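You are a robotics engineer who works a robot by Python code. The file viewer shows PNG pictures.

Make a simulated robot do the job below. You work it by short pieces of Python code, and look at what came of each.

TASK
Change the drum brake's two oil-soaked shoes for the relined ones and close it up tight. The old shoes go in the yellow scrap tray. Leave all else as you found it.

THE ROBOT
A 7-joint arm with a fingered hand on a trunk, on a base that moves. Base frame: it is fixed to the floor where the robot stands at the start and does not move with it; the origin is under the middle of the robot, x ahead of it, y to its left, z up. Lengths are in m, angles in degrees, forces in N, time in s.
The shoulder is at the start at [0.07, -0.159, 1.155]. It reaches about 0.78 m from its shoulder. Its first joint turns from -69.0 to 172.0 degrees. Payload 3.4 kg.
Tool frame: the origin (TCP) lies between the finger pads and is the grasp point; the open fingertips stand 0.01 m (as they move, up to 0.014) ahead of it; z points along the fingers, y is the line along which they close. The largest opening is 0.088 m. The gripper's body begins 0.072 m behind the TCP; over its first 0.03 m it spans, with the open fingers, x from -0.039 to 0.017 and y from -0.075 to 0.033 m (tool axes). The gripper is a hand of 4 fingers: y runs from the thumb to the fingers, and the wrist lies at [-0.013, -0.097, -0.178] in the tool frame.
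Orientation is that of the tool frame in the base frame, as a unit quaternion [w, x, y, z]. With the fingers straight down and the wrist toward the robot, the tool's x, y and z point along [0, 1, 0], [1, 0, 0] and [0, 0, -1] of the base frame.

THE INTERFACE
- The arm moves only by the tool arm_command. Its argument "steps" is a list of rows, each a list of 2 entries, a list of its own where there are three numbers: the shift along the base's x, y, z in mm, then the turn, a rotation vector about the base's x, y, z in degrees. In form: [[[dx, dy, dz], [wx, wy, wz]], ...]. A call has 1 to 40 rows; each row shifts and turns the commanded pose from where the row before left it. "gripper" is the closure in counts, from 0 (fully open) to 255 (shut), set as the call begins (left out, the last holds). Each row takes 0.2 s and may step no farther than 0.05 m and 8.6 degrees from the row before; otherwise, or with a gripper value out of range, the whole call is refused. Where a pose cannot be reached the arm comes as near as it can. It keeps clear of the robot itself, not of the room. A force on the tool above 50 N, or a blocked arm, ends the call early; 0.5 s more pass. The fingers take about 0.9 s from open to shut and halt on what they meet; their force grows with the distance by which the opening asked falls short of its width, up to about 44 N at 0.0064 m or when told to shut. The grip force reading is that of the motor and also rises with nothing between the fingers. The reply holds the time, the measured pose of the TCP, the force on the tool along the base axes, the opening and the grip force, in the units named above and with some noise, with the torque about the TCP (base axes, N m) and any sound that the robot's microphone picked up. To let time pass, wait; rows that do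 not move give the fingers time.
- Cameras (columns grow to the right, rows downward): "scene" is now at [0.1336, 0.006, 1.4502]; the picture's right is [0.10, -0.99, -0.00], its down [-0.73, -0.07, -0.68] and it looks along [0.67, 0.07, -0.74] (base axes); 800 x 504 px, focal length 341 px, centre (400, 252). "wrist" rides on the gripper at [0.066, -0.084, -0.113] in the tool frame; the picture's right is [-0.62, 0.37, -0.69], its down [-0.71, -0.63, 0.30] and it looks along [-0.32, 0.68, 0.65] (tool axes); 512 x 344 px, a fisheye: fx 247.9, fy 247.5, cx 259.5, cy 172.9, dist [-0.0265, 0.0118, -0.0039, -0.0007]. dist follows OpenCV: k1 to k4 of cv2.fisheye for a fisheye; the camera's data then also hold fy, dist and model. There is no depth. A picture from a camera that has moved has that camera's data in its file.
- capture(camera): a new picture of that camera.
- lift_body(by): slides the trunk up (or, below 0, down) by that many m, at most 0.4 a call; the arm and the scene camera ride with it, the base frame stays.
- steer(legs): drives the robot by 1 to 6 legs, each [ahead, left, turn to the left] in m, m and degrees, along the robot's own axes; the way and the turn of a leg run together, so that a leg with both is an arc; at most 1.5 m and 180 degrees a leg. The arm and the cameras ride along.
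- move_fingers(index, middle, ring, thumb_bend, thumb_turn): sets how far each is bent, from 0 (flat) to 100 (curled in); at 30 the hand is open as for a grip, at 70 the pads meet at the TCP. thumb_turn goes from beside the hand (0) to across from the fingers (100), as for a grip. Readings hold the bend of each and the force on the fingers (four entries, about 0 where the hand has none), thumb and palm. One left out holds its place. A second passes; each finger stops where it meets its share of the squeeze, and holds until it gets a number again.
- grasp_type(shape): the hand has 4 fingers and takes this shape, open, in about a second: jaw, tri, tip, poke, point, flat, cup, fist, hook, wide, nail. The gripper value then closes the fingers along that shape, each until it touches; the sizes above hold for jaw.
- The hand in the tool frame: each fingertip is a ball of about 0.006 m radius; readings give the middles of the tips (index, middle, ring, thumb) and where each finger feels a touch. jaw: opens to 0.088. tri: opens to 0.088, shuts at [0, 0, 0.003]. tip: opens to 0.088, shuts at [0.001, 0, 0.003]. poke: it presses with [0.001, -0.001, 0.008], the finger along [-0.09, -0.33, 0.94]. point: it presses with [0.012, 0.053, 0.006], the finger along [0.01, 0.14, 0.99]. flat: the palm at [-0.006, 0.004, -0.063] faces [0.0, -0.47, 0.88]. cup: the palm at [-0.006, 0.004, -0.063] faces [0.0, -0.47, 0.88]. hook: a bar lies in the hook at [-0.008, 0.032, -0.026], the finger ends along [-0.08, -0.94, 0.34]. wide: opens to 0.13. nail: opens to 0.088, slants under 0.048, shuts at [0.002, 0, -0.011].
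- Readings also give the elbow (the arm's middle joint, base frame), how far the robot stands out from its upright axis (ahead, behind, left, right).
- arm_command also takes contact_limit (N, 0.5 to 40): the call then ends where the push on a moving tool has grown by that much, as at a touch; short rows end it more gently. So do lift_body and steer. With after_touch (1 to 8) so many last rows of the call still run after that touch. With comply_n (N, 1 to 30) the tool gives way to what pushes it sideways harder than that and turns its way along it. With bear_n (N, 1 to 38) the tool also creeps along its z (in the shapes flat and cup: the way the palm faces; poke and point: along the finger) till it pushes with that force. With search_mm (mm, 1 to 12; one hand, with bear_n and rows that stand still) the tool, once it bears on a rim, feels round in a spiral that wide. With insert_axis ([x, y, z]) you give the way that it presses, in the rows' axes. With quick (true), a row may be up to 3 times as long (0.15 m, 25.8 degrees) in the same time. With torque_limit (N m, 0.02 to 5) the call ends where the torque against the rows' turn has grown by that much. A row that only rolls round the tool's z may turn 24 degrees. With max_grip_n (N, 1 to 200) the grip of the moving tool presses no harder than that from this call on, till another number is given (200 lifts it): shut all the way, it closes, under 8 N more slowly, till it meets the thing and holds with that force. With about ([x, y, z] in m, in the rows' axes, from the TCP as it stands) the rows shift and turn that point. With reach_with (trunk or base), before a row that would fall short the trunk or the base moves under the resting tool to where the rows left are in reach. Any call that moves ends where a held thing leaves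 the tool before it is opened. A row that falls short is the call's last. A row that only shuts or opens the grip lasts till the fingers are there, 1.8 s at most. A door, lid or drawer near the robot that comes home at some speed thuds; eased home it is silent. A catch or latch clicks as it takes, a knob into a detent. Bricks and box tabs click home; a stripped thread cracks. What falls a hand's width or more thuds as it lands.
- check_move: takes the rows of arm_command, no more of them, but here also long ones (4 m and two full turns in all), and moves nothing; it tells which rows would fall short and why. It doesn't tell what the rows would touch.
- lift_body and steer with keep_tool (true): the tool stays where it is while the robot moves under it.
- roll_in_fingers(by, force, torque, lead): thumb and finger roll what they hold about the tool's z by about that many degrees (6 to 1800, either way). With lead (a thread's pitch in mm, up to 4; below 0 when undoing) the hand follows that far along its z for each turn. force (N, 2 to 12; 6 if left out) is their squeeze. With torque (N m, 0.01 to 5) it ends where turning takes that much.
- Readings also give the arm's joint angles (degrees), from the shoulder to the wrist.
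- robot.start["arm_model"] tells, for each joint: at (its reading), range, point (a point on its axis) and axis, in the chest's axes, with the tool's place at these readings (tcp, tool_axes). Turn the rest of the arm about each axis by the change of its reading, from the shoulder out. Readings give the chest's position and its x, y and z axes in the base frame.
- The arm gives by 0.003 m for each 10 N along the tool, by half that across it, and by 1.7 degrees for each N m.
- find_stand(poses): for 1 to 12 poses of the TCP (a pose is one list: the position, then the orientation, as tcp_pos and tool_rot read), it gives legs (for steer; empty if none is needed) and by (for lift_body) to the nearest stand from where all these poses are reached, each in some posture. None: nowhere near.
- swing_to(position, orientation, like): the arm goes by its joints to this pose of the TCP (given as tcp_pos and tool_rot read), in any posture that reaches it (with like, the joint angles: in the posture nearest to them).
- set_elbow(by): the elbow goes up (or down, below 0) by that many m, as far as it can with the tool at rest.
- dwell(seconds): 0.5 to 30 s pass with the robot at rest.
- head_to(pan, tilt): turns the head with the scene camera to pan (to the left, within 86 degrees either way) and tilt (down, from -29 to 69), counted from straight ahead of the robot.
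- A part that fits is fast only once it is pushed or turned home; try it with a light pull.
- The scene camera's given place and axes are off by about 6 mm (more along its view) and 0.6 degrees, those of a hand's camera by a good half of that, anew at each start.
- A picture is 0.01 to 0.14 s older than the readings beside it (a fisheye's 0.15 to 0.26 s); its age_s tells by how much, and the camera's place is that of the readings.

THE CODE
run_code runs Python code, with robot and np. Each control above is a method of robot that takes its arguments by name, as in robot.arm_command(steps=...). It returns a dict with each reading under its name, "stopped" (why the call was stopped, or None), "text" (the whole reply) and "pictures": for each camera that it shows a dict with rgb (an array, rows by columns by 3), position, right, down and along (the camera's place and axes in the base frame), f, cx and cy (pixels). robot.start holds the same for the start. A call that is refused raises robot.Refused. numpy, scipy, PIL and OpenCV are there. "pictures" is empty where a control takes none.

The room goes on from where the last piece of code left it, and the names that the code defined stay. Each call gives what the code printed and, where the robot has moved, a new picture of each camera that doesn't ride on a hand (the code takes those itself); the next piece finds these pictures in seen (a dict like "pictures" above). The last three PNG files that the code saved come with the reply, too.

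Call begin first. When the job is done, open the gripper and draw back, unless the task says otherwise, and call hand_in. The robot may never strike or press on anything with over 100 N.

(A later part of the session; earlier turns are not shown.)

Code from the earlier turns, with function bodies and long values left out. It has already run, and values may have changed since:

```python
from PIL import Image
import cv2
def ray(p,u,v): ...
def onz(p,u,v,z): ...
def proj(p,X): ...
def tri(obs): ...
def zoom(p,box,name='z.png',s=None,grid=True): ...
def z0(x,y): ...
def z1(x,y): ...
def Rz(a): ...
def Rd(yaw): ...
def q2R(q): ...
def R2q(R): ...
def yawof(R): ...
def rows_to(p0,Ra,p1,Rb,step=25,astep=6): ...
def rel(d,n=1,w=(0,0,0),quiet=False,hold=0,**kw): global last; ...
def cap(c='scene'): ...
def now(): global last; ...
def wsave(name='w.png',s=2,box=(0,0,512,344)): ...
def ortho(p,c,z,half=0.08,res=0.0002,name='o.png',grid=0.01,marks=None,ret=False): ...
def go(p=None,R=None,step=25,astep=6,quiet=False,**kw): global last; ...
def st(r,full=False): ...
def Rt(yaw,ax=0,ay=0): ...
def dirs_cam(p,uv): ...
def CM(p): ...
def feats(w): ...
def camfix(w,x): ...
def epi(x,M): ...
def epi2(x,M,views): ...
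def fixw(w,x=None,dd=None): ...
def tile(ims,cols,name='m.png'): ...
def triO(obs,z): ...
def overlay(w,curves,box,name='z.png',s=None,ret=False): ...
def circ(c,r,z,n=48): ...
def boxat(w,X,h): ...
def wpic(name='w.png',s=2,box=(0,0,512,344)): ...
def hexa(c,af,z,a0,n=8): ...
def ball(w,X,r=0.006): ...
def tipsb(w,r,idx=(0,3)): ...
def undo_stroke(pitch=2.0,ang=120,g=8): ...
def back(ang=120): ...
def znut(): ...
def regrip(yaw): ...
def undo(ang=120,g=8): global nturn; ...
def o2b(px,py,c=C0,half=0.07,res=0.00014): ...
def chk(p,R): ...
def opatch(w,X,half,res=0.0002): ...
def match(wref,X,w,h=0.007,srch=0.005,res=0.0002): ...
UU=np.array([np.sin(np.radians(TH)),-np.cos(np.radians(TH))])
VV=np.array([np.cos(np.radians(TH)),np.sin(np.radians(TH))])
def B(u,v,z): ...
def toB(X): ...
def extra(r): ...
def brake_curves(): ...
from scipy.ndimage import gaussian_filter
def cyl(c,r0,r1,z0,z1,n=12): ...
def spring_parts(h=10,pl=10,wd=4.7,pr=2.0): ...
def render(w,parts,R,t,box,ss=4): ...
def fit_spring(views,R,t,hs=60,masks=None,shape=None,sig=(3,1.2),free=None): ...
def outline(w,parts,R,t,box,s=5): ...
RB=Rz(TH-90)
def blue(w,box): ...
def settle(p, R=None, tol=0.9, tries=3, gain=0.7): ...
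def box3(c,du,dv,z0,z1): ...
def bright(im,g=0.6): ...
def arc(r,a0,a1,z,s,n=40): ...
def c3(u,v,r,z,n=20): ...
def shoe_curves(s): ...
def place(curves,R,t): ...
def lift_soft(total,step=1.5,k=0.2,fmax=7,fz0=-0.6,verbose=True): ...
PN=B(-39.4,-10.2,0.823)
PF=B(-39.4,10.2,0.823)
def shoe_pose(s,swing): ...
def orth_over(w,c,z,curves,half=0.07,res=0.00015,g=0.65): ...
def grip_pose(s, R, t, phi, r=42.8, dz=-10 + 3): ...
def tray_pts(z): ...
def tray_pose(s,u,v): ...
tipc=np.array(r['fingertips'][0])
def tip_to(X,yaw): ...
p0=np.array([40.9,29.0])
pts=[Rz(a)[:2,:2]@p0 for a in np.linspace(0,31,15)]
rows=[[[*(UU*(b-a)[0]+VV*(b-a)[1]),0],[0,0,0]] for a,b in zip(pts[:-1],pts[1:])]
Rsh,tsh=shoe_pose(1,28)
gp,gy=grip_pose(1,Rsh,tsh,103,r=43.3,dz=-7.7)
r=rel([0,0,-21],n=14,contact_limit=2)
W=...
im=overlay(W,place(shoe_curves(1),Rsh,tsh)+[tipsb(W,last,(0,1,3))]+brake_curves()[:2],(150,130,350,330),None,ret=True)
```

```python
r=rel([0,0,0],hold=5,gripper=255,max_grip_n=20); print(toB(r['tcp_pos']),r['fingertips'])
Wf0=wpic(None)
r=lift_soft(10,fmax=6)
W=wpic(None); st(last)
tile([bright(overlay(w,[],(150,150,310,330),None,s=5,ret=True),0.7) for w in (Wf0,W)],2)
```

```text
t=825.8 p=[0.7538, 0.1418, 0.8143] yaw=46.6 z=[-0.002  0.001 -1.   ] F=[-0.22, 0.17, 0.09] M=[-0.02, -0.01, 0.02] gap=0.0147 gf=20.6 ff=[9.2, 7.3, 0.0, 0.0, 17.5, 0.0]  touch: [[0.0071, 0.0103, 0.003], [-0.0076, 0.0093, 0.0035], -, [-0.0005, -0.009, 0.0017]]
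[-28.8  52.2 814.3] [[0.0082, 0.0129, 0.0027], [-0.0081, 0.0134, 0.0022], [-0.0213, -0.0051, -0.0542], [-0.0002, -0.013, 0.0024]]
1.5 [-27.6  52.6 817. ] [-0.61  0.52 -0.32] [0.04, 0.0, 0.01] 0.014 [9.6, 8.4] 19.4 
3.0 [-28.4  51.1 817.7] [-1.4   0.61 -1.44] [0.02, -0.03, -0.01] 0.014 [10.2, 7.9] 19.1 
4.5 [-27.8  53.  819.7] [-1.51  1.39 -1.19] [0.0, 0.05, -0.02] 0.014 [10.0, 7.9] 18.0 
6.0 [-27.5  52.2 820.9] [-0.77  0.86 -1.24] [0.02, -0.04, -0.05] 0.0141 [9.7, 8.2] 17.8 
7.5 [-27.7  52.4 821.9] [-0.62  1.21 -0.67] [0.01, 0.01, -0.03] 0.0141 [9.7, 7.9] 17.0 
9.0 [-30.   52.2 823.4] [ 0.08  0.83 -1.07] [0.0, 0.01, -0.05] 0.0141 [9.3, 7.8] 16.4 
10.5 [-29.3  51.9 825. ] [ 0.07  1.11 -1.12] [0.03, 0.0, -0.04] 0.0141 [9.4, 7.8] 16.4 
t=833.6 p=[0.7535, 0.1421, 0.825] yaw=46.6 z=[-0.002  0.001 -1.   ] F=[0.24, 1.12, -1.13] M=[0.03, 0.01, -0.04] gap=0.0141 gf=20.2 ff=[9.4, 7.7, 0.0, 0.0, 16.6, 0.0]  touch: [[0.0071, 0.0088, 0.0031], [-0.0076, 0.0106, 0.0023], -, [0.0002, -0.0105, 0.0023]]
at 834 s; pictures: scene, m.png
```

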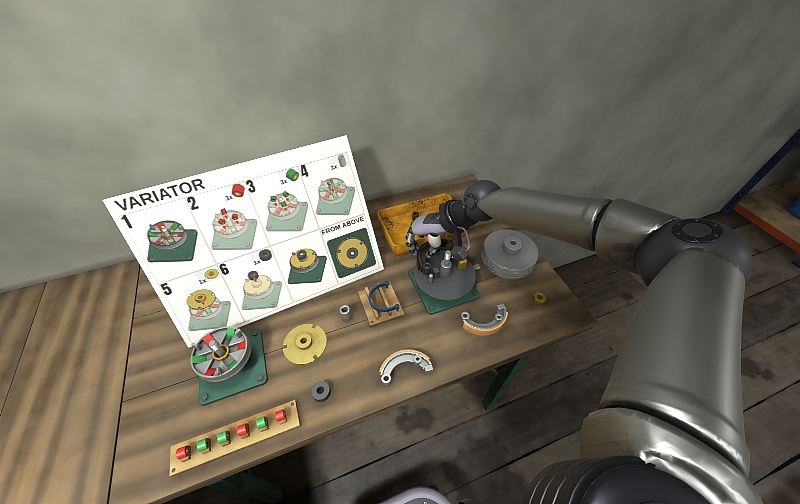

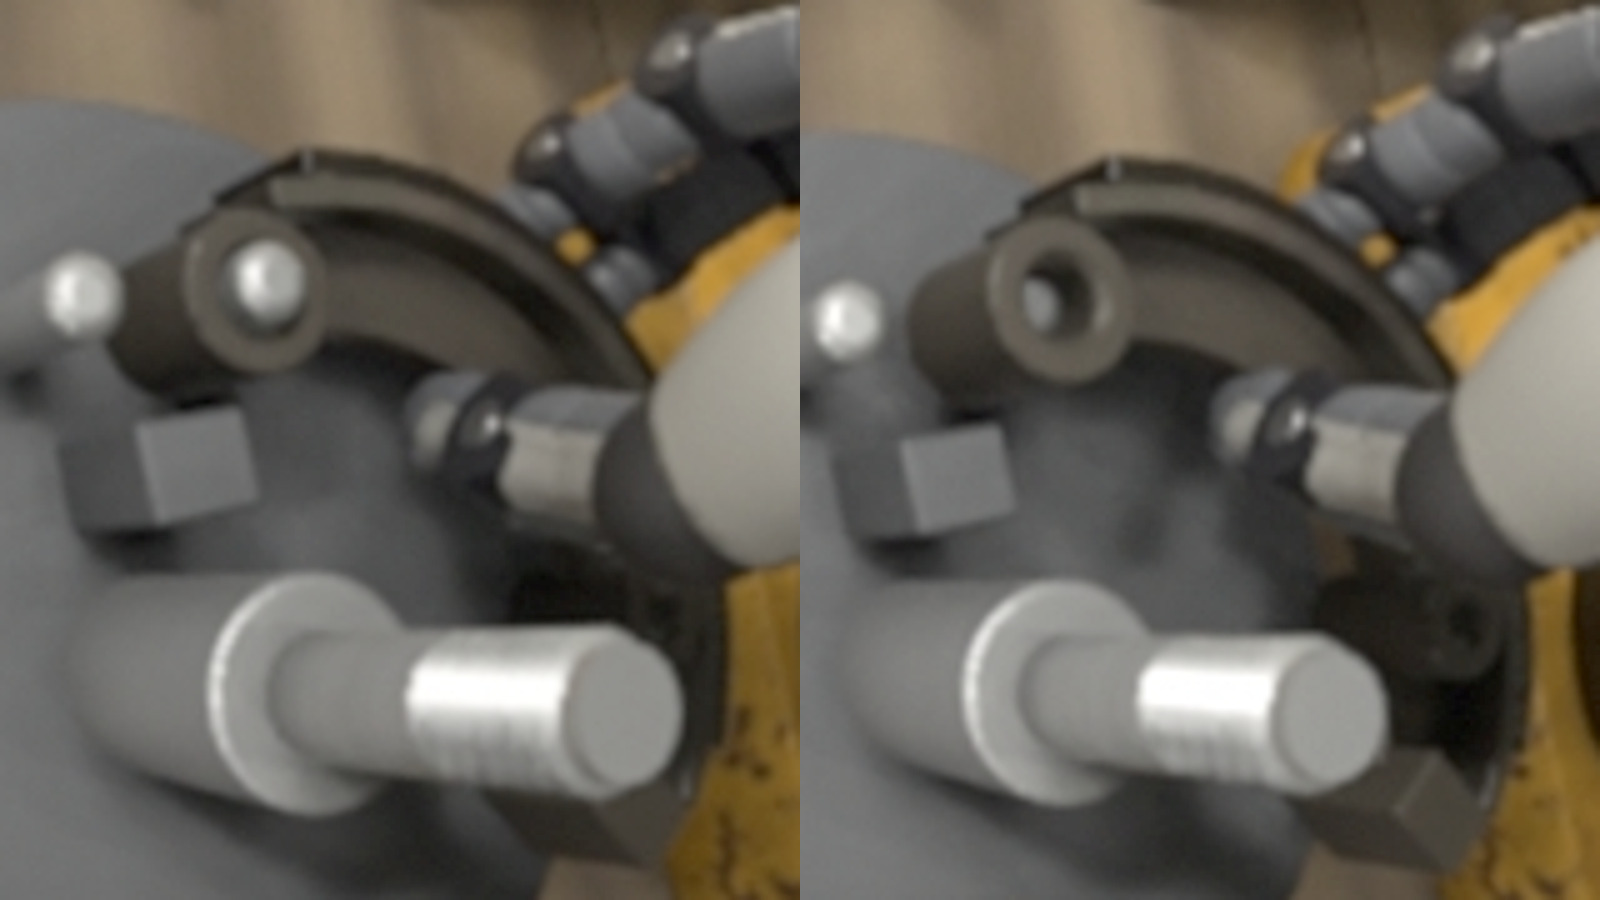

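```python
r=lift_soft(18,step=2,fmax=6)
r=rel([0,0,30],n=8,hold=1,contact_limit=3)
Wf1=wpic(None)
gp,gy=grip_pose(1,*tray_pose(1,-35,-44),103); print(gp,gy); chk(gp,gy)
r=go([gp[0],gp[1],0.875],gy,step=8,astep=3)
r=go([gp[0],gp[1],0.83],gy,step=8,contact_limit=3); print(r['joint angles'])
W=wpic('w.png')
```

```text
2 [-29.9  52.5 826.4] [-0.96  1.26 -1.53] [0.02, 0.01, -0.07] 0.0139 [9.8, 8.0] 16.6 
4 [-30.2  52.6 829.5] [-0.24  1.21 -1.2 ] [0.04, 0.0, -0.06] 0.0139 [9.1, 8.9] 17.2 
6 [-31.2  50.1 830.7] [ 0.46  0.97 -1.14] [0.03, -0.01, -0.05] 0.0139 [9.4, 9.0] 17.5 
8 [-29.5  52.4 833.7] [ 0.43  1.35 -0.93] [0.04, -0.02, -0.02] 0.0139 [9.4, 8.6] 17.2 
10 [-29.7  50.5 835.5] [-0.29  0.04 -0.73] [0.05, 0.02, 0.03] 0.0141 [10.7, 7.9] 18.1 
12 [-31.1  51.5 837.5] [-0.01  0.09 -0.52] [0.0, 0.02, 0.01] 0.0141 [10.6, 7.7] 18.1 
14 [-29.7  52.1 838.6] [-0.3  -0.05 -0.56] [0.0, 0.01, -0.01] 0.0141 [10.6, 7.8] 18.2 
16 [-29.3  52.5 842. ] [-0.17 -0.09 -0.93] [0.0, 0.0, 0.01] 0.0141 [10.6, 7.8] 18.1 
18 [-30.5  51.9 841.3] [ 0.2   0.18 -0.63] [0.02, -0.01, 0.01] 0.0137 [8.4, 8.5] 17.7 
t=845.0 p=[0.7533, 0.1434, 0.8742] yaw=46.6 z=[-0.002  0.001 -1.   ] F=[0.3, -0.7, -0.7] M=[0.05, 0.03, 0.0] gap=0.0133 gf=20.2 ff=[8.4, 7.7, 0.0, 0.1, 16.6, 0.0]  touch: [[0.0068, 0.0085, 0.0028], [-0.0061, 0.0094, 0.0025], -, [-0.0001, -0.0102, 0.0013]]
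[0.8724 0.1427 0.776 ] 18.500000000000007
[0.8724 0.1427 0.776 ] every row is in reach
t=849.9 p=[0.8721, 0.145, 0.8734] yaw=18.4 z=[ 0.003  0.    -1.   ] F=[0.3, 0.2, -0.3] M=[0.06, 0.0, 0.04] gap=0.014 gf=20.0 ff=[8.9, 8.3, 0.0, 0.1, 17.1, 0.0]  touch: [[0.0057, 0.0085, 0.0023], [-0.0079, 0.0089, 0.0025], -, [-0.0011, -0.0096, 0.0009]]
t=852.6 p=[0.871, 0.1414, 0.8307] yaw=18.1 z=[-0.003  0.002 -1.   ] F=[0.5, 0.7, -0.8] M=[-0.01, 0.0, 0.01] gap=0.0138 gf=20.2 ff=[9.7, 7.2, 0.1, 0.0, 16.7, 0.0]  touch: [[0.0057, 0.0079, 0.0034], [-0.0074, 0.0085, 0.002], -, [-0.0004, -0.0104, 0.0019]]
[95.5, 39.9, 55.2, 54.6, -62.8, -30.9, -6.5]
at 853 s; pictures: scene, w.png
```

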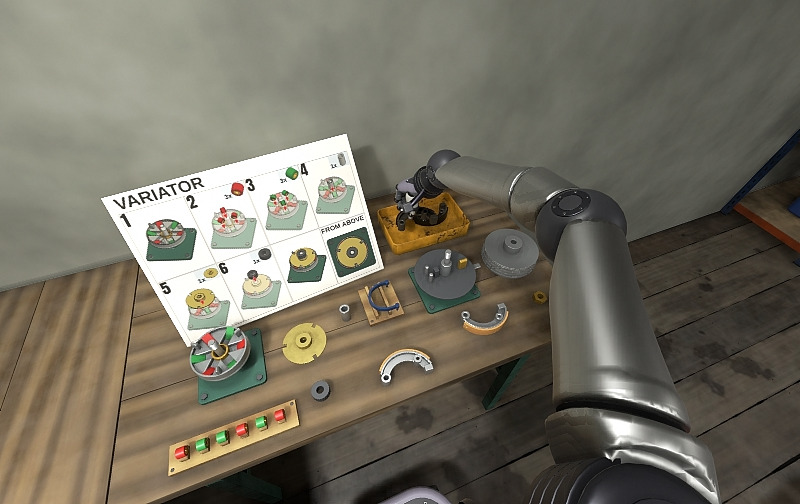

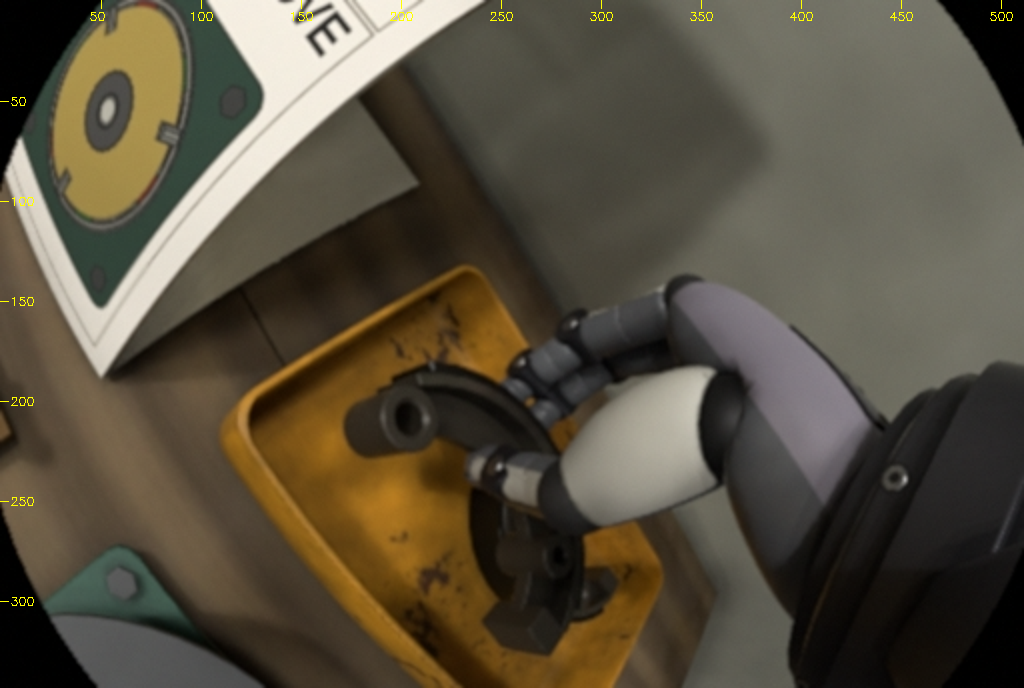

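```python
r=rel([2,0,-38],n=14,contact_limit=2)
if not r['stopped']: r=rel([0,0,-24],n=24,contact_limit=2)
Wf2=wpic(None)
if r['tcp_pos'][2]<0.784:
    r=rel([0,0,0],hold=2,gripper=176)
    r=rel([0,0,50],n=12,contact_limit=2)
    r=rel([0,0,75],n=5)
W=wpic('w.png')
tile([bright(overlay(w,[],(150,150,310,330),None,s=4,ret=True),0.7) for w in (Wf0,Wf1,Wf2)],3)
```

```text
t=856.3 p=[0.8726, 0.1411, 0.794] yaw=18.2 z=[-0.003  0.002 -1.   ] F=[-0.1, 0.4, -0.8] M=[0.0, -0.04, -0.01] gap=0.0135 gf=19.7 ff=[9.0, 7.7, 0.1, 0.0, 16.8, 0.2]  touch: [[0.0068, 0.0081, 0.0024], [-0.007, 0.0095, 0.0017], -, [-0.0005, -0.0107, 0.0026]]
t=860.9 p=[0.8732, 0.1416, 0.7756] yaw=18.2 z=[-0.003 -0.    -1.   ] F=[0.5, -0.9, 1.3] M=[-0.03, 0.01, 0.0] gap=0.0137 gf=19.7 ff=[9.1, 8.1, 0.0, 0.0, 17.4, 0.0] STOP stopped in row 21: the force on the tool changed by as much as was asked; the commanded pose now lies on the row's line, as far along as the tool got touch: [[0.006, 0.0078, 0.0013], [-0.0076, 0.0088, 0.0019], -, [-0.0006, -0.0116, 0.002]]
t=863.0 p=[0.8732, 0.1411, 0.7753] yaw=18.2 z=[-0.003  0.002 -1.   ] F=[0.06, 0.05, 0.37] M=[0.01, 0.01, -0.02] gap=0.0294 gf=0.0 ff=[0.0, 0.0, 0.0, 0.0, 0.0, 0.0]  
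t=865.9 p=[0.874, 0.1415, 0.8248] yaw=18.2 z=[-0.003  0.002 -1.   ] F=[-1.0, 0.0, 0.2] M=[-0.03, 0.04, -0.02] gap=0.0294 gf=0.0 ff=[0.1, 0.1, 0.0, 0.0, 0.1, 0.0]  
t=867.5 p=[0.8731, 0.1398, 0.9018] yaw=18.2 z=[-0.003  0.002 -1.   ] F=[0.2, 0.1, 0.3] M=[0.02, 0.0, -0.04] gap=0.0294 gf=0.0 ff=[0.0, 0.0, 0.0, 0.0, 0.1, 0.0]
at 868 s; pictures: scene, w.png, m.png
```

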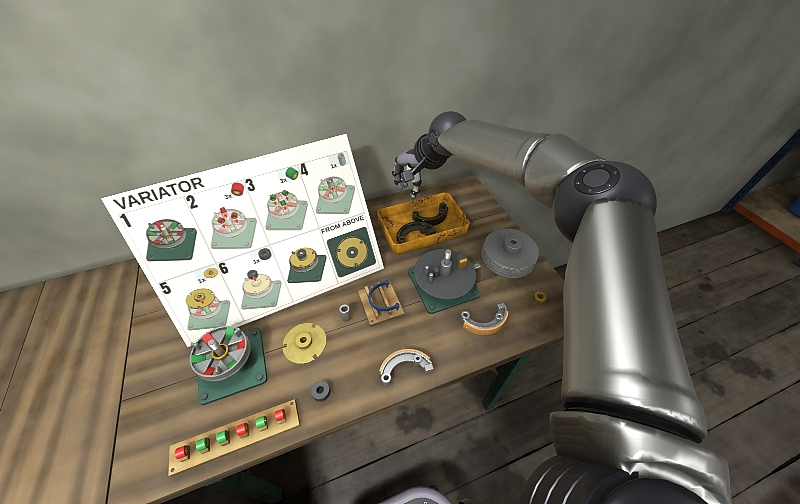

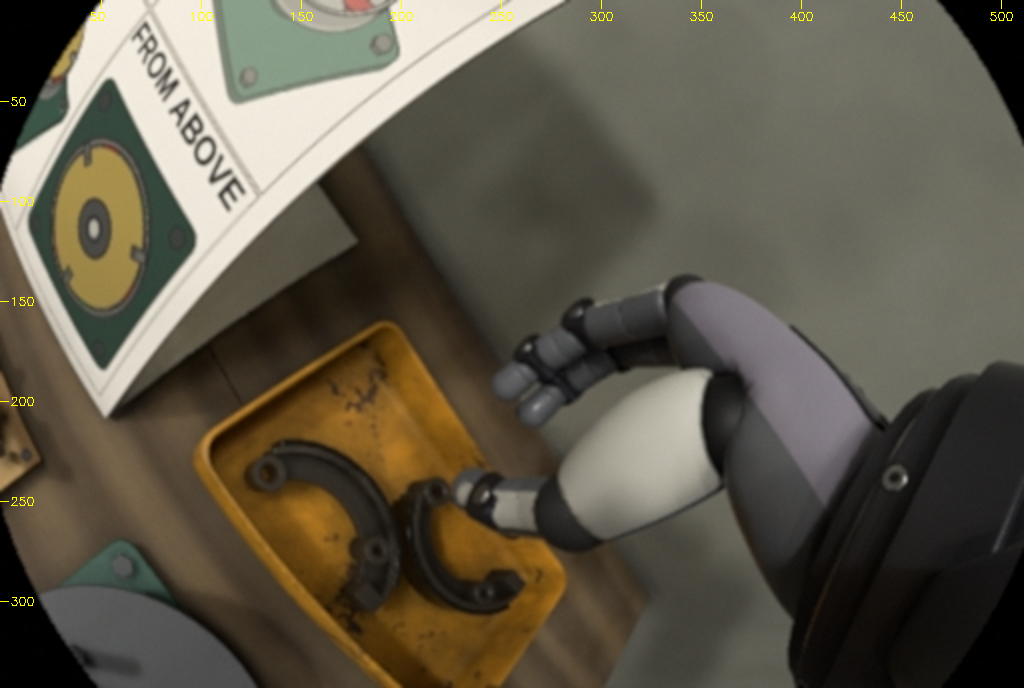

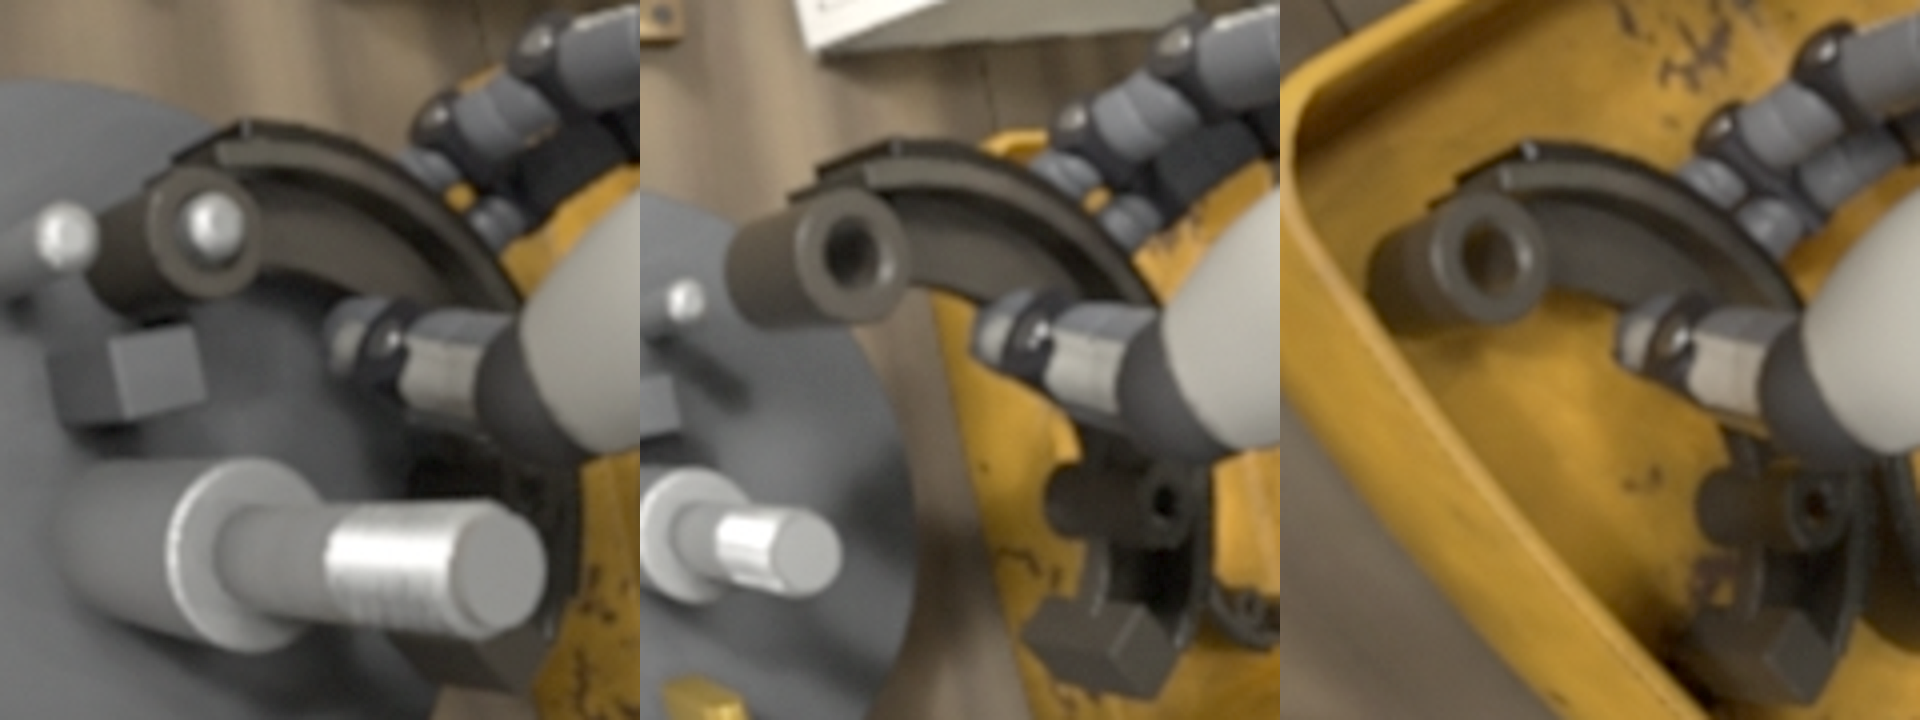

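```python
def find_ring(w,X,rin,rout,srch=0.004,res=0.00015):
    h=rout+0.0015; n=int(2*h/res); ii,jj=np.mgrid[0:n,0:n]; rr=np.hypot(ii+.5-n/2,jj+.5-n/2)*res
    T_=gaussian_filter(np.where(rr<rin,0.3,np.where(rr<rout,1.0,0.3)),3).astype(np.float32)
    b=cv2.cvtColor(opatch(w,np.array(X),h+srch,res),cv2.COLOR_RGB2GRAY).astype(np.float32)
    m=cv2.matchTemplate(b,T_,cv2.TM_CCOEFF_NORMED);_,mx,_,loc=cv2.minMaxLoc(m); c=(b.shape[0]-n)/2
    return np.array(X)+np.array([-(loc[1]-c)*res,-(loc[0]-c)*res,0]),mx
def shoe_from(s,eye,hole):
    az=np.degrees(np.arctan2(*(hole-eye)[1::-1]))-np.degrees(np.arctan2(20.8*s,64.7))
    R=Rz(az); mid=(eye+hole)/2; return R,mid-R@np.array([-0.00705,0.0206*s,0]),az+90
r=robot.lift_body(by=0.04,keep_tool=True)
VP=[]
for pos,yaw in [([0.76,0.13,0.885],45),([0.70,0.10,0.89],10)]:
    r=go(pos,yaw,quiet=True); VP.append(wpic(None))
r=go([0.62,0.22,0.90],30,quiet=True)
VL=[]
for pos,yaw in [([0.62,0.23,0.83],40),([0.60,0.22,0.83],11)]:
    r=go(pos,yaw,quiet=True); VL.append(wpic(None)); print(r['joint angles'])
E=[find_ring(w,[0.529,0.283,0.780],0.0048,0.009) for w in VL]; H=[find_ring(w,[0.547,0.219,0.780],0.0033,0.0073) for w in VL]; print(E,H)
eye=np.mean([e[0] for e in E],0); hole=np.mean([e[0] for e in H],0); RL,tL,a=shoe_from(1,eye,hole); print(tL,a,np.linalg.norm(eye-hole))
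tile([orth_over(w,(0.545,0.245),0.780,place(shoe_curves(1),RL,tL),half=0.06,res=0.0002,g=1) for w in VL]+[ortho(w,B(-30,0,0),0.8255,half=0.03,res=0.0001,name=None,ret=True,marks=[PN[:2],PF[:2]]) for w in VP],2)
```

```text
[111.3, 66.8, 36.9, 124.2, -135.2, -26.7, 48.0]
[100.2, 70.2, 46.9, 133.7, -153.9, -52.8, 85.2]
[(array([0.5301, 0.2846, 0.78  ]), 0.7176128625869751), (array([0.5301, 0.2841, 0.78  ]), 0.7368897199630737)] [(array([0.5489, 0.2194, 0.78  ]), 0.561479389667511), (array([0.5484, 0.2194, 0.78  ]), 0.6338459253311157)]
[0.5186 0.2455 0.78  ] -1.9083927376742622 0.06756423795174486
at 882 s; pictures: scene, m.png
```

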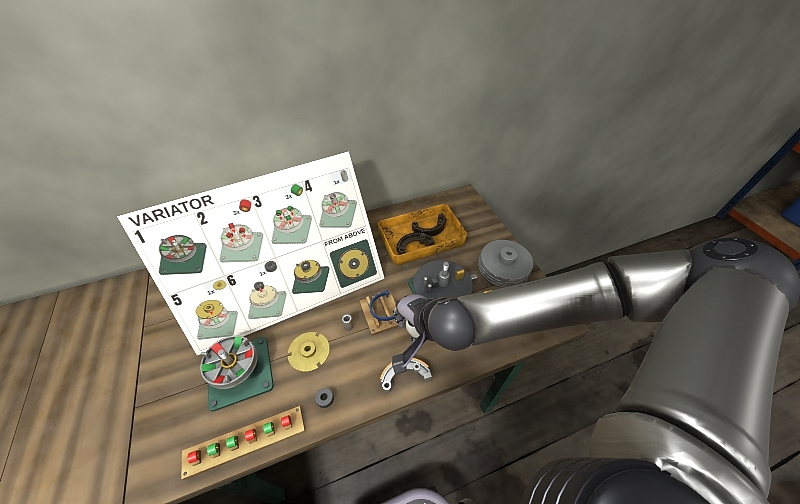

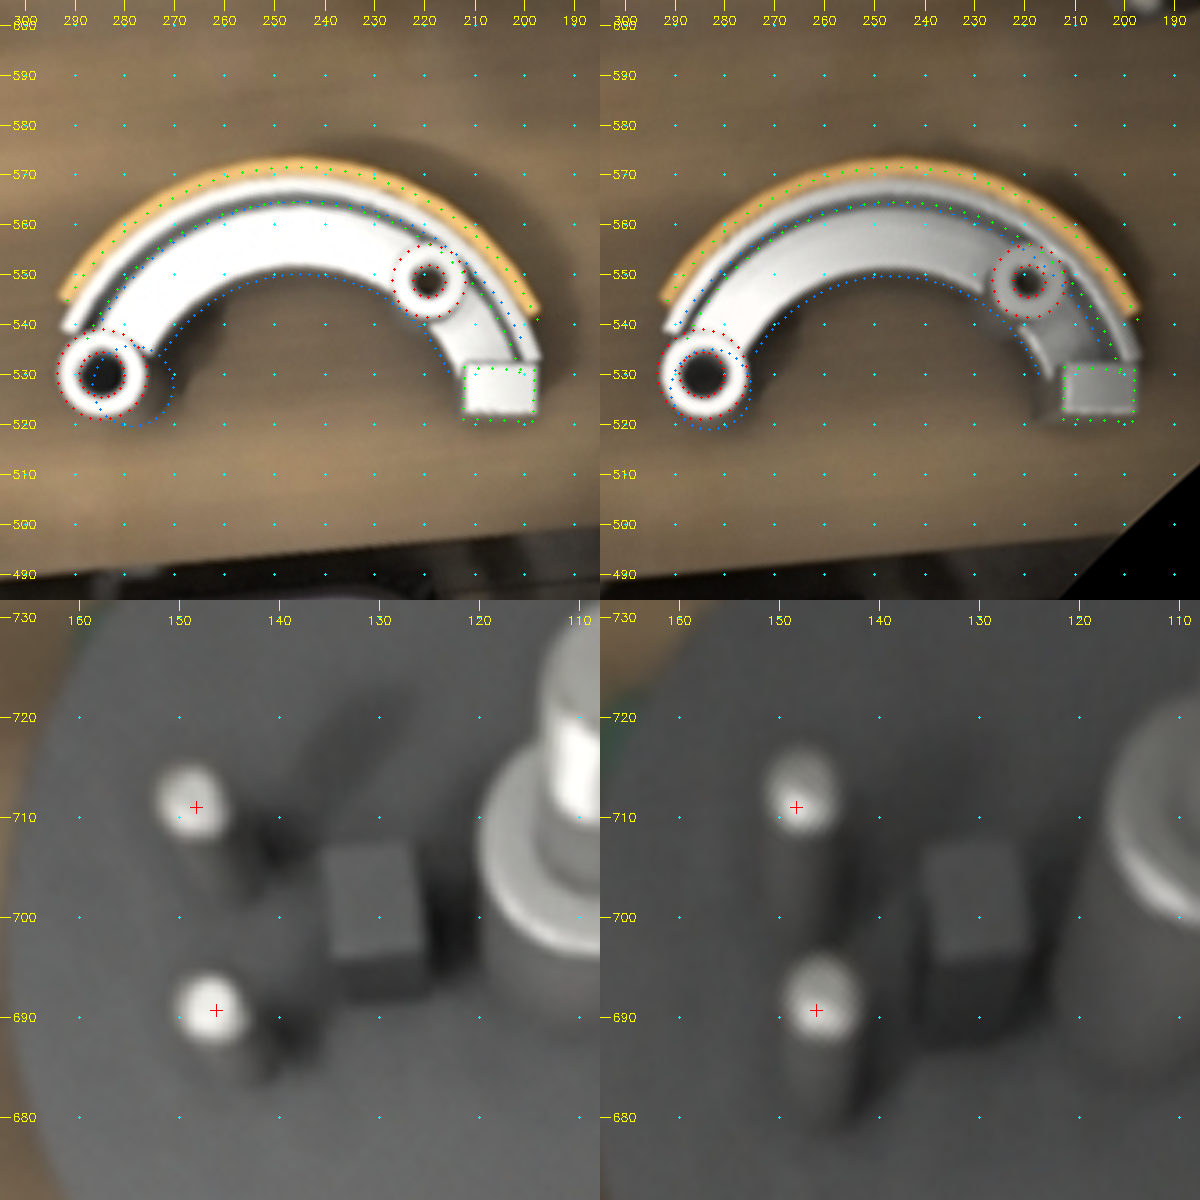

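```python
def shoe_curves(s):
    pad=np.array([[33,5*s,0],[47,5*s,0],[47,15*s,0],[33,15*s,0],[33,5*s,0]]); pad=np.vstack([np.linspace(pad[k],pad[k+1],6) for k in range(4)])
    return [np.vstack([c3(-39.4,10.2*s,8.8,0,28),c3(-39.4,10.2*s,4.5,0),c3(25.3,31*s,7.3,0),c3(25.3,31*s,3.2,0,12)])/1000,
            np.vstack([arc(54.6,27,152,0,s),arc(47.3,17,158,0,s),pad])/1000,np.vstack([arc(34.8,25,150,-8,s),arc(54.6,27,152,-20,s),c3(-39.4,10.2*s,8.8,-20,28)])/1000]
gp,gy=grip_pose(1,RL,tL,100,r=44.6,dz=-7.6); print(gp,gy); chk(gp,gy)
r=rel([0,0,0],hold=1,gripper=168,quiet=True)
r=go(gp+[0,0,0.045],gy,step=10,quiet=True); print(r['joint angles'])
W=settle(gp+[0,0,0.022])
r=rel([0,0,-21],n=14,contact_limit=2)
if not r['stopped']: W=settle(gp,tol=0.7)
else: W=wpic(None)
Wg0=W
overlay(W,place(shoe_curves(1),RL,tL)+[tipsb(W,last,(0,1,3))],(150,150,330,340))
```

```text
[0.5627 0.2518 0.7724] 8.09160726232574
[0.5627 0.2518 0.7724] would fall short: row 2 (row 2: joint 5 at its end (1 is at the shoulder); short by 0.021 m and 1.0 degrees; another posture of the arm reaches the last pose; with reach_with the robot looks for a place from which the rows are in reach)
[93.2, 62.1, 48.3, 138.8, -161.3, -64.8, 99.3]
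settled, err [ 0.3 -0.3  1.5] yaw 8.0
t=891.2 p=[0.5635, 0.2516, 0.7954] yaw=8.0 z=[-0.008 -0.012 -1.   ] F=[0.2, -0.4, -0.6] M=[-0.01, -0.02, 0.05] gap=0.0317 gf=0.1 ff=[0.1, 0.1, 0.1, 0.1, 0.0, 0.0]  out of reach, approached as far as the arm can: row 2 (row 2: joint 5 at its end (1 is at the shoulder); short by 0.003 m and 1.0 degrees)
settled, err [ 2.4 -0.6 10.9] yaw 7.8
at 895 s; pictures: scene, z.png
```

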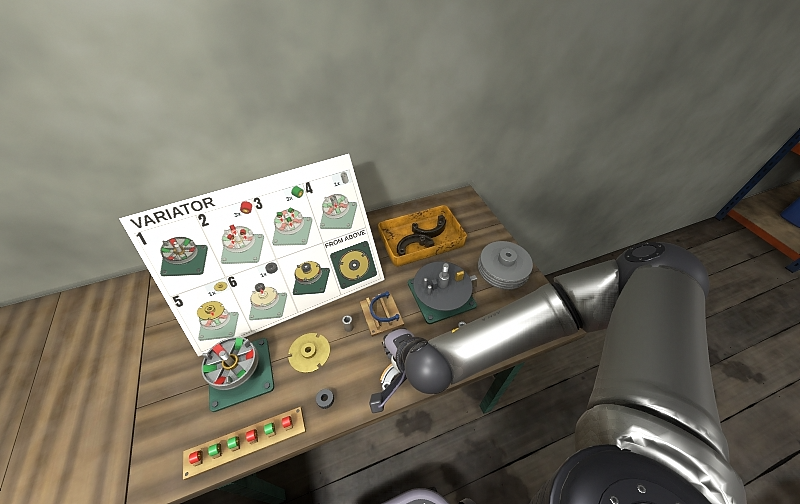

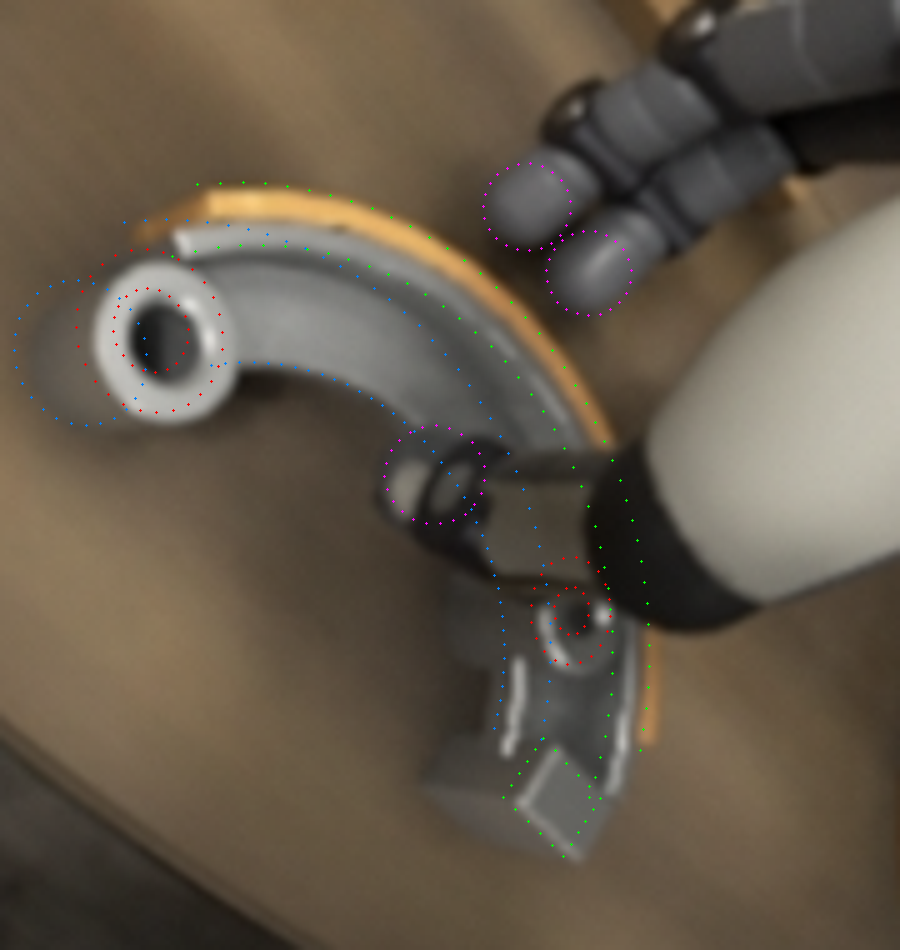

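```python
r=rel([0,0,60],n=6,quiet=True); print(r['tcp_pos'],r['joint angles'],r['elbow'])
r=robot.lift_body(by=-0.04,keep_tool=True); print(r['tcp_pos'],r['joint angles'],r['elbow'],r['chest position']); chk(gp,gy)
r=robot.set_elbow(by=0.08); st(r); print(r['joint angles'],r['elbow']); chk(gp,gy)
```

```text
[0.5636, 0.2523, 0.8422] [92.5, 64.7, 55.4, 140.4, -153.0, -67.0, 92.7] [0.4297, -0.0353, 1.1411]
[0.5655, 0.2511, 0.8422] [100.2, 67.3, 56.8, 144.0, -144.0, -69.0, 88.6] [0.422, -0.0437, 1.1194] [0.1793, 0.3401, 1.1102]
[0.5627 0.2518 0.7724] every row is in reach
t=900.1 p=[0.5665, 0.2524, 0.8424] yaw=7.5 z=[-0.036 -0.014 -0.999] F=[0.4, -0.1, -0.2] M=[0.02, 0.03, -0.02] gap=0.0317 gf=0.0 ff=[0.0, 0.0, 0.0, 0.0, 0.0, 0.0]  
[125.6, 53.3, 29.2, 143.8, -144.7, -58.3, 105.1] [0.4488, -0.0086, 1.1951]
[0.5627 0.2518 0.7724] every row is in reach
at 901 s; pictures: scene
```

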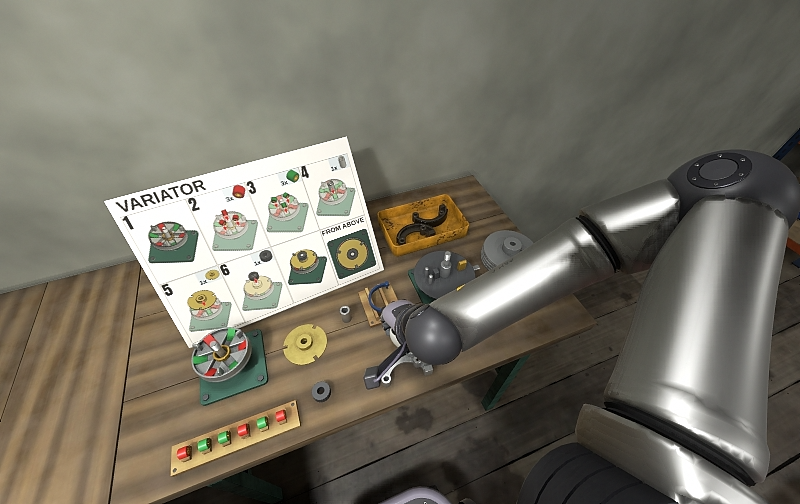

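```python
r=robot.steer(legs=[[-0.05,0,0]],keep_tool=True); print(r['robot x, y, heading'],r['joint angles'],r['stopped'])
VL=[]
for pos,yaw in [([0.61,0.23,0.83],40),([0.59,0.225,0.82],11)]:
    r=go(pos,yaw,quiet=True); VL.append(wpic(None)); print(r['joint angles'])
E=[find_ring(w,[0.529,0.283,0.780],0.0048,0.009) for w in VL]; H=[find_ring(w,[0.547,0.219,0.780],0.0033,0.0073) for w in VL]; print(E,H)
eye=np.mean([e[0] for e in E],0); hole=np.mean([e[0] for e in H],0); RL,tL,a=shoe_from(1,eye,hole); print(tL,a,np.linalg.norm(eye-hole))
gp,gy=grip_pose(1,RL,tL,100,r=44.6,dz=-7.6); print(gp,gy); chk(gp,gy)
r=go(gp+[0,0,0.04],gy,step=10,quiet=True); print(r['joint angles'])
W=settle(gp+[0,0,0.022])
r=rel([0,0,-21],n=14,contact_limit=2); print(r['joint angles'])
if not r['stopped']: W=settle(gp,tol=0.7)
else: W=wpic(None)
Wg0=W
overlay(W,place(shoe_curves(1),RL,tL)+[tipsb(W,last,(0,1,3))],(150,150,330,340))
```

```text
[0.129, 0.3378, 6.3] [124.1, 48.4, 32.2, 133.2, -138.5, -51.6, 101.0] None
[130.5, 45.5, 16.2, 117.7, -136.2, -10.8, 68.4]
[118.5, 56.1, 32.5, 127.5, -145.6, -45.3, 92.7]
[(array([0.5291, 0.2844, 0.78  ]), 0.722294807434082), (array([0.5298, 0.2838, 0.78  ]), 0.7679415345191956)] [(array([0.5478, 0.2194, 0.78  ]), 0.605381965637207), (array([0.5478, 0.2191, 0.78  ]), 0.6599909067153931)]
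[0.5178 0.2454 0.78  ] -2.013458417580864 0.06745109802664442
[0.562  0.2515 0.7724] 7.986541582419142
[0.562  0.2515 0.7724] every row is in reach
[113.0, 52.2, 36.5, 132.9, -149.6, -55.5, 103.3]
settled, err [-0.6 -0.4 -0.2] yaw 7.9
t=917.5 p=[0.5615, 0.2519, 0.7739] yaw=7.9 z=[-0.004 -0.002 -1.   ] F=[0.1, 0.0, 0.3] M=[-0.01, 0.01, 0.0] gap=0.0317 gf=0.0 ff=[0.1, 0.0, 0.0, 0.0, 0.0, 0.1]  
[105.3, 49.8, 36.9, 128.4, -156.5, -54.6, 107.7]
settled, err [0.3 0.1 1.5] yaw 7.9
at 922 s; pictures: scene, z.png
```

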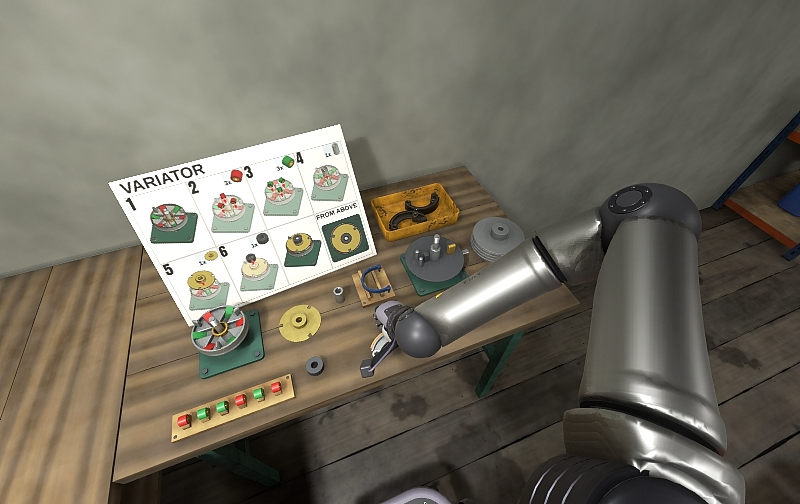

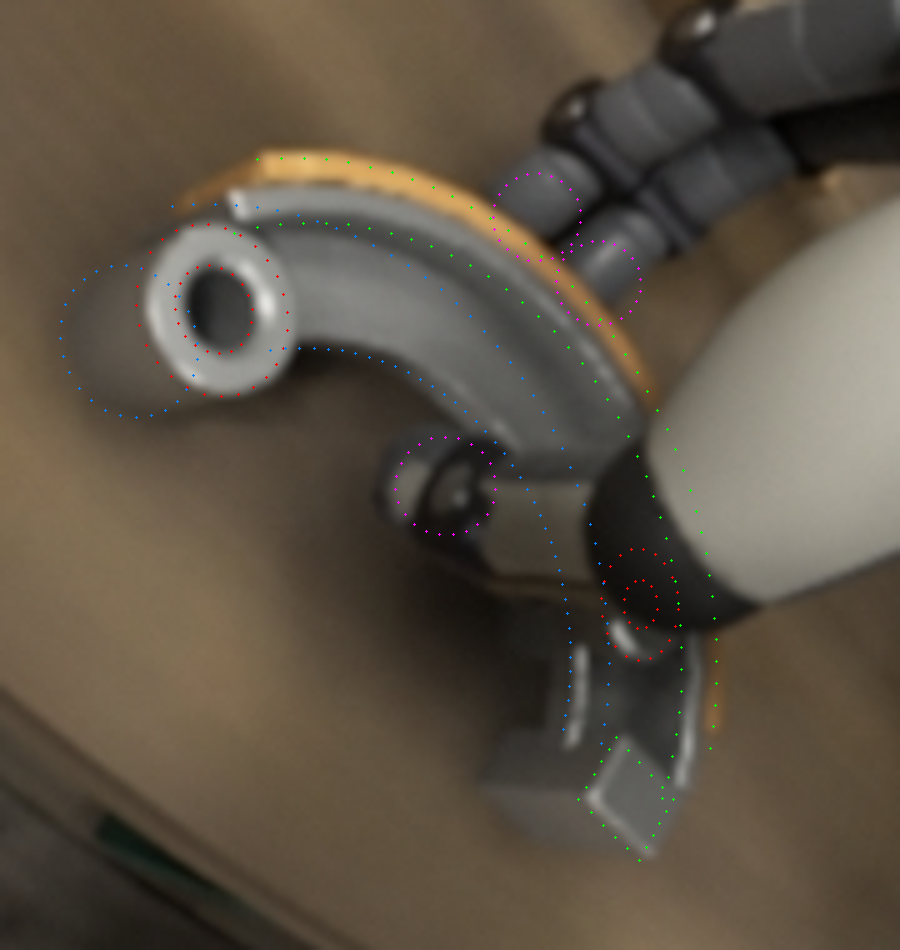

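```python
r=rel([0,0,0],hold=5,gripper=255,max_grip_n=20); print(r['fingertips'])
Wg1=wpic(None)
r=rel([0,0,10],n=4,hold=3)
Wg2=wpic(None)
r=robot.dwell(seconds=5)
Wg3=wpic(None)
tile([overlay(w,[],(160,160,310,330),None,s=4,ret=True) for w in (Wg1,Wg2,Wg3)],3)
def pix_shift(wa,wb,u,v,h=12):
    a=cv2.cvtColor(wa['rgb'],cv2.COLOR_RGB2GRAY).astype(np.float32);b=cv2.cvtColor(wb['rgb'],cv2.COLOR_RGB2GRAY).astype(np.float32)
    A=cv2.resize(a[v-h:v+h,u-h:u+h],None,fx=5,fy=5,interpolation=cv2.INTER_CUBIC);Bm=cv2.resize(b[v-h-10:v+h+10,u-h-10:u+h+10],None,fx=5,fy=5,interpolation=cv2.INTER_CUBIC)
    m=cv2.matchTemplate(Bm,A,cv2.TM_CCOEFF_NORMED);_,mx,_,loc=cv2.minMaxLoc(m);return (loc[0]-50)/5,(loc[1]-50)/5,round(mx,2)
for w in (Wg2,Wg3): print([pix_shift(Wg1,w,*q) for q in ((194,212),(274,309),(205,186))])
```

```text
t=923.6 p=[0.563, 0.2503, 0.7741] yaw=7.9 z=[-0.004 -0.002 -1.   ] F=[0.09, 0.18, -0.14] M=[0.04, -0.01, -0.02] gap=0.0152 gf=20.4 ff=[8.8, 8.5, 0.0, 0.0, 17.6, 0.1]  touch: [[0.0056, 0.009, 0.0028], [-0.009, 0.0079, 0.0027], -, [-0.0003, -0.0113, 0.0017]]
[[0.0059, 0.0122, 0.0026], [-0.0086, 0.0109, 0.0029], [-0.0203, -0.0054, -0.0521], [0.0011, -0.0155, 0.0023]]
t=925.7 p=[0.5626, 0.2527, 0.7836] yaw=7.9 z=[-0.004 -0.002 -1.   ] F=[0.3, -0.08, -0.63] M=[0.02, 0.0, -0.02] gap=0.0138 gf=20.1 ff=[7.5, 10.6, 0.1, 0.0, 17.8, 0.1]  touch: [[0.0059, 0.0081, 0.0032], [-0.0066, 0.0086, 0.0024], -, [-0.0004, -0.0105, 0.0023]]
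[(2.4, 9.0, 0.98), (3.0, -2.2, 0.84), (0.4, 6.6, 0.88)]
[(2.0, 7.6, 0.99), (3.4, -1.6, 0.88), (0.4, 5.6, 0.92)]
at 932 s; pictures: scene, m.png
```

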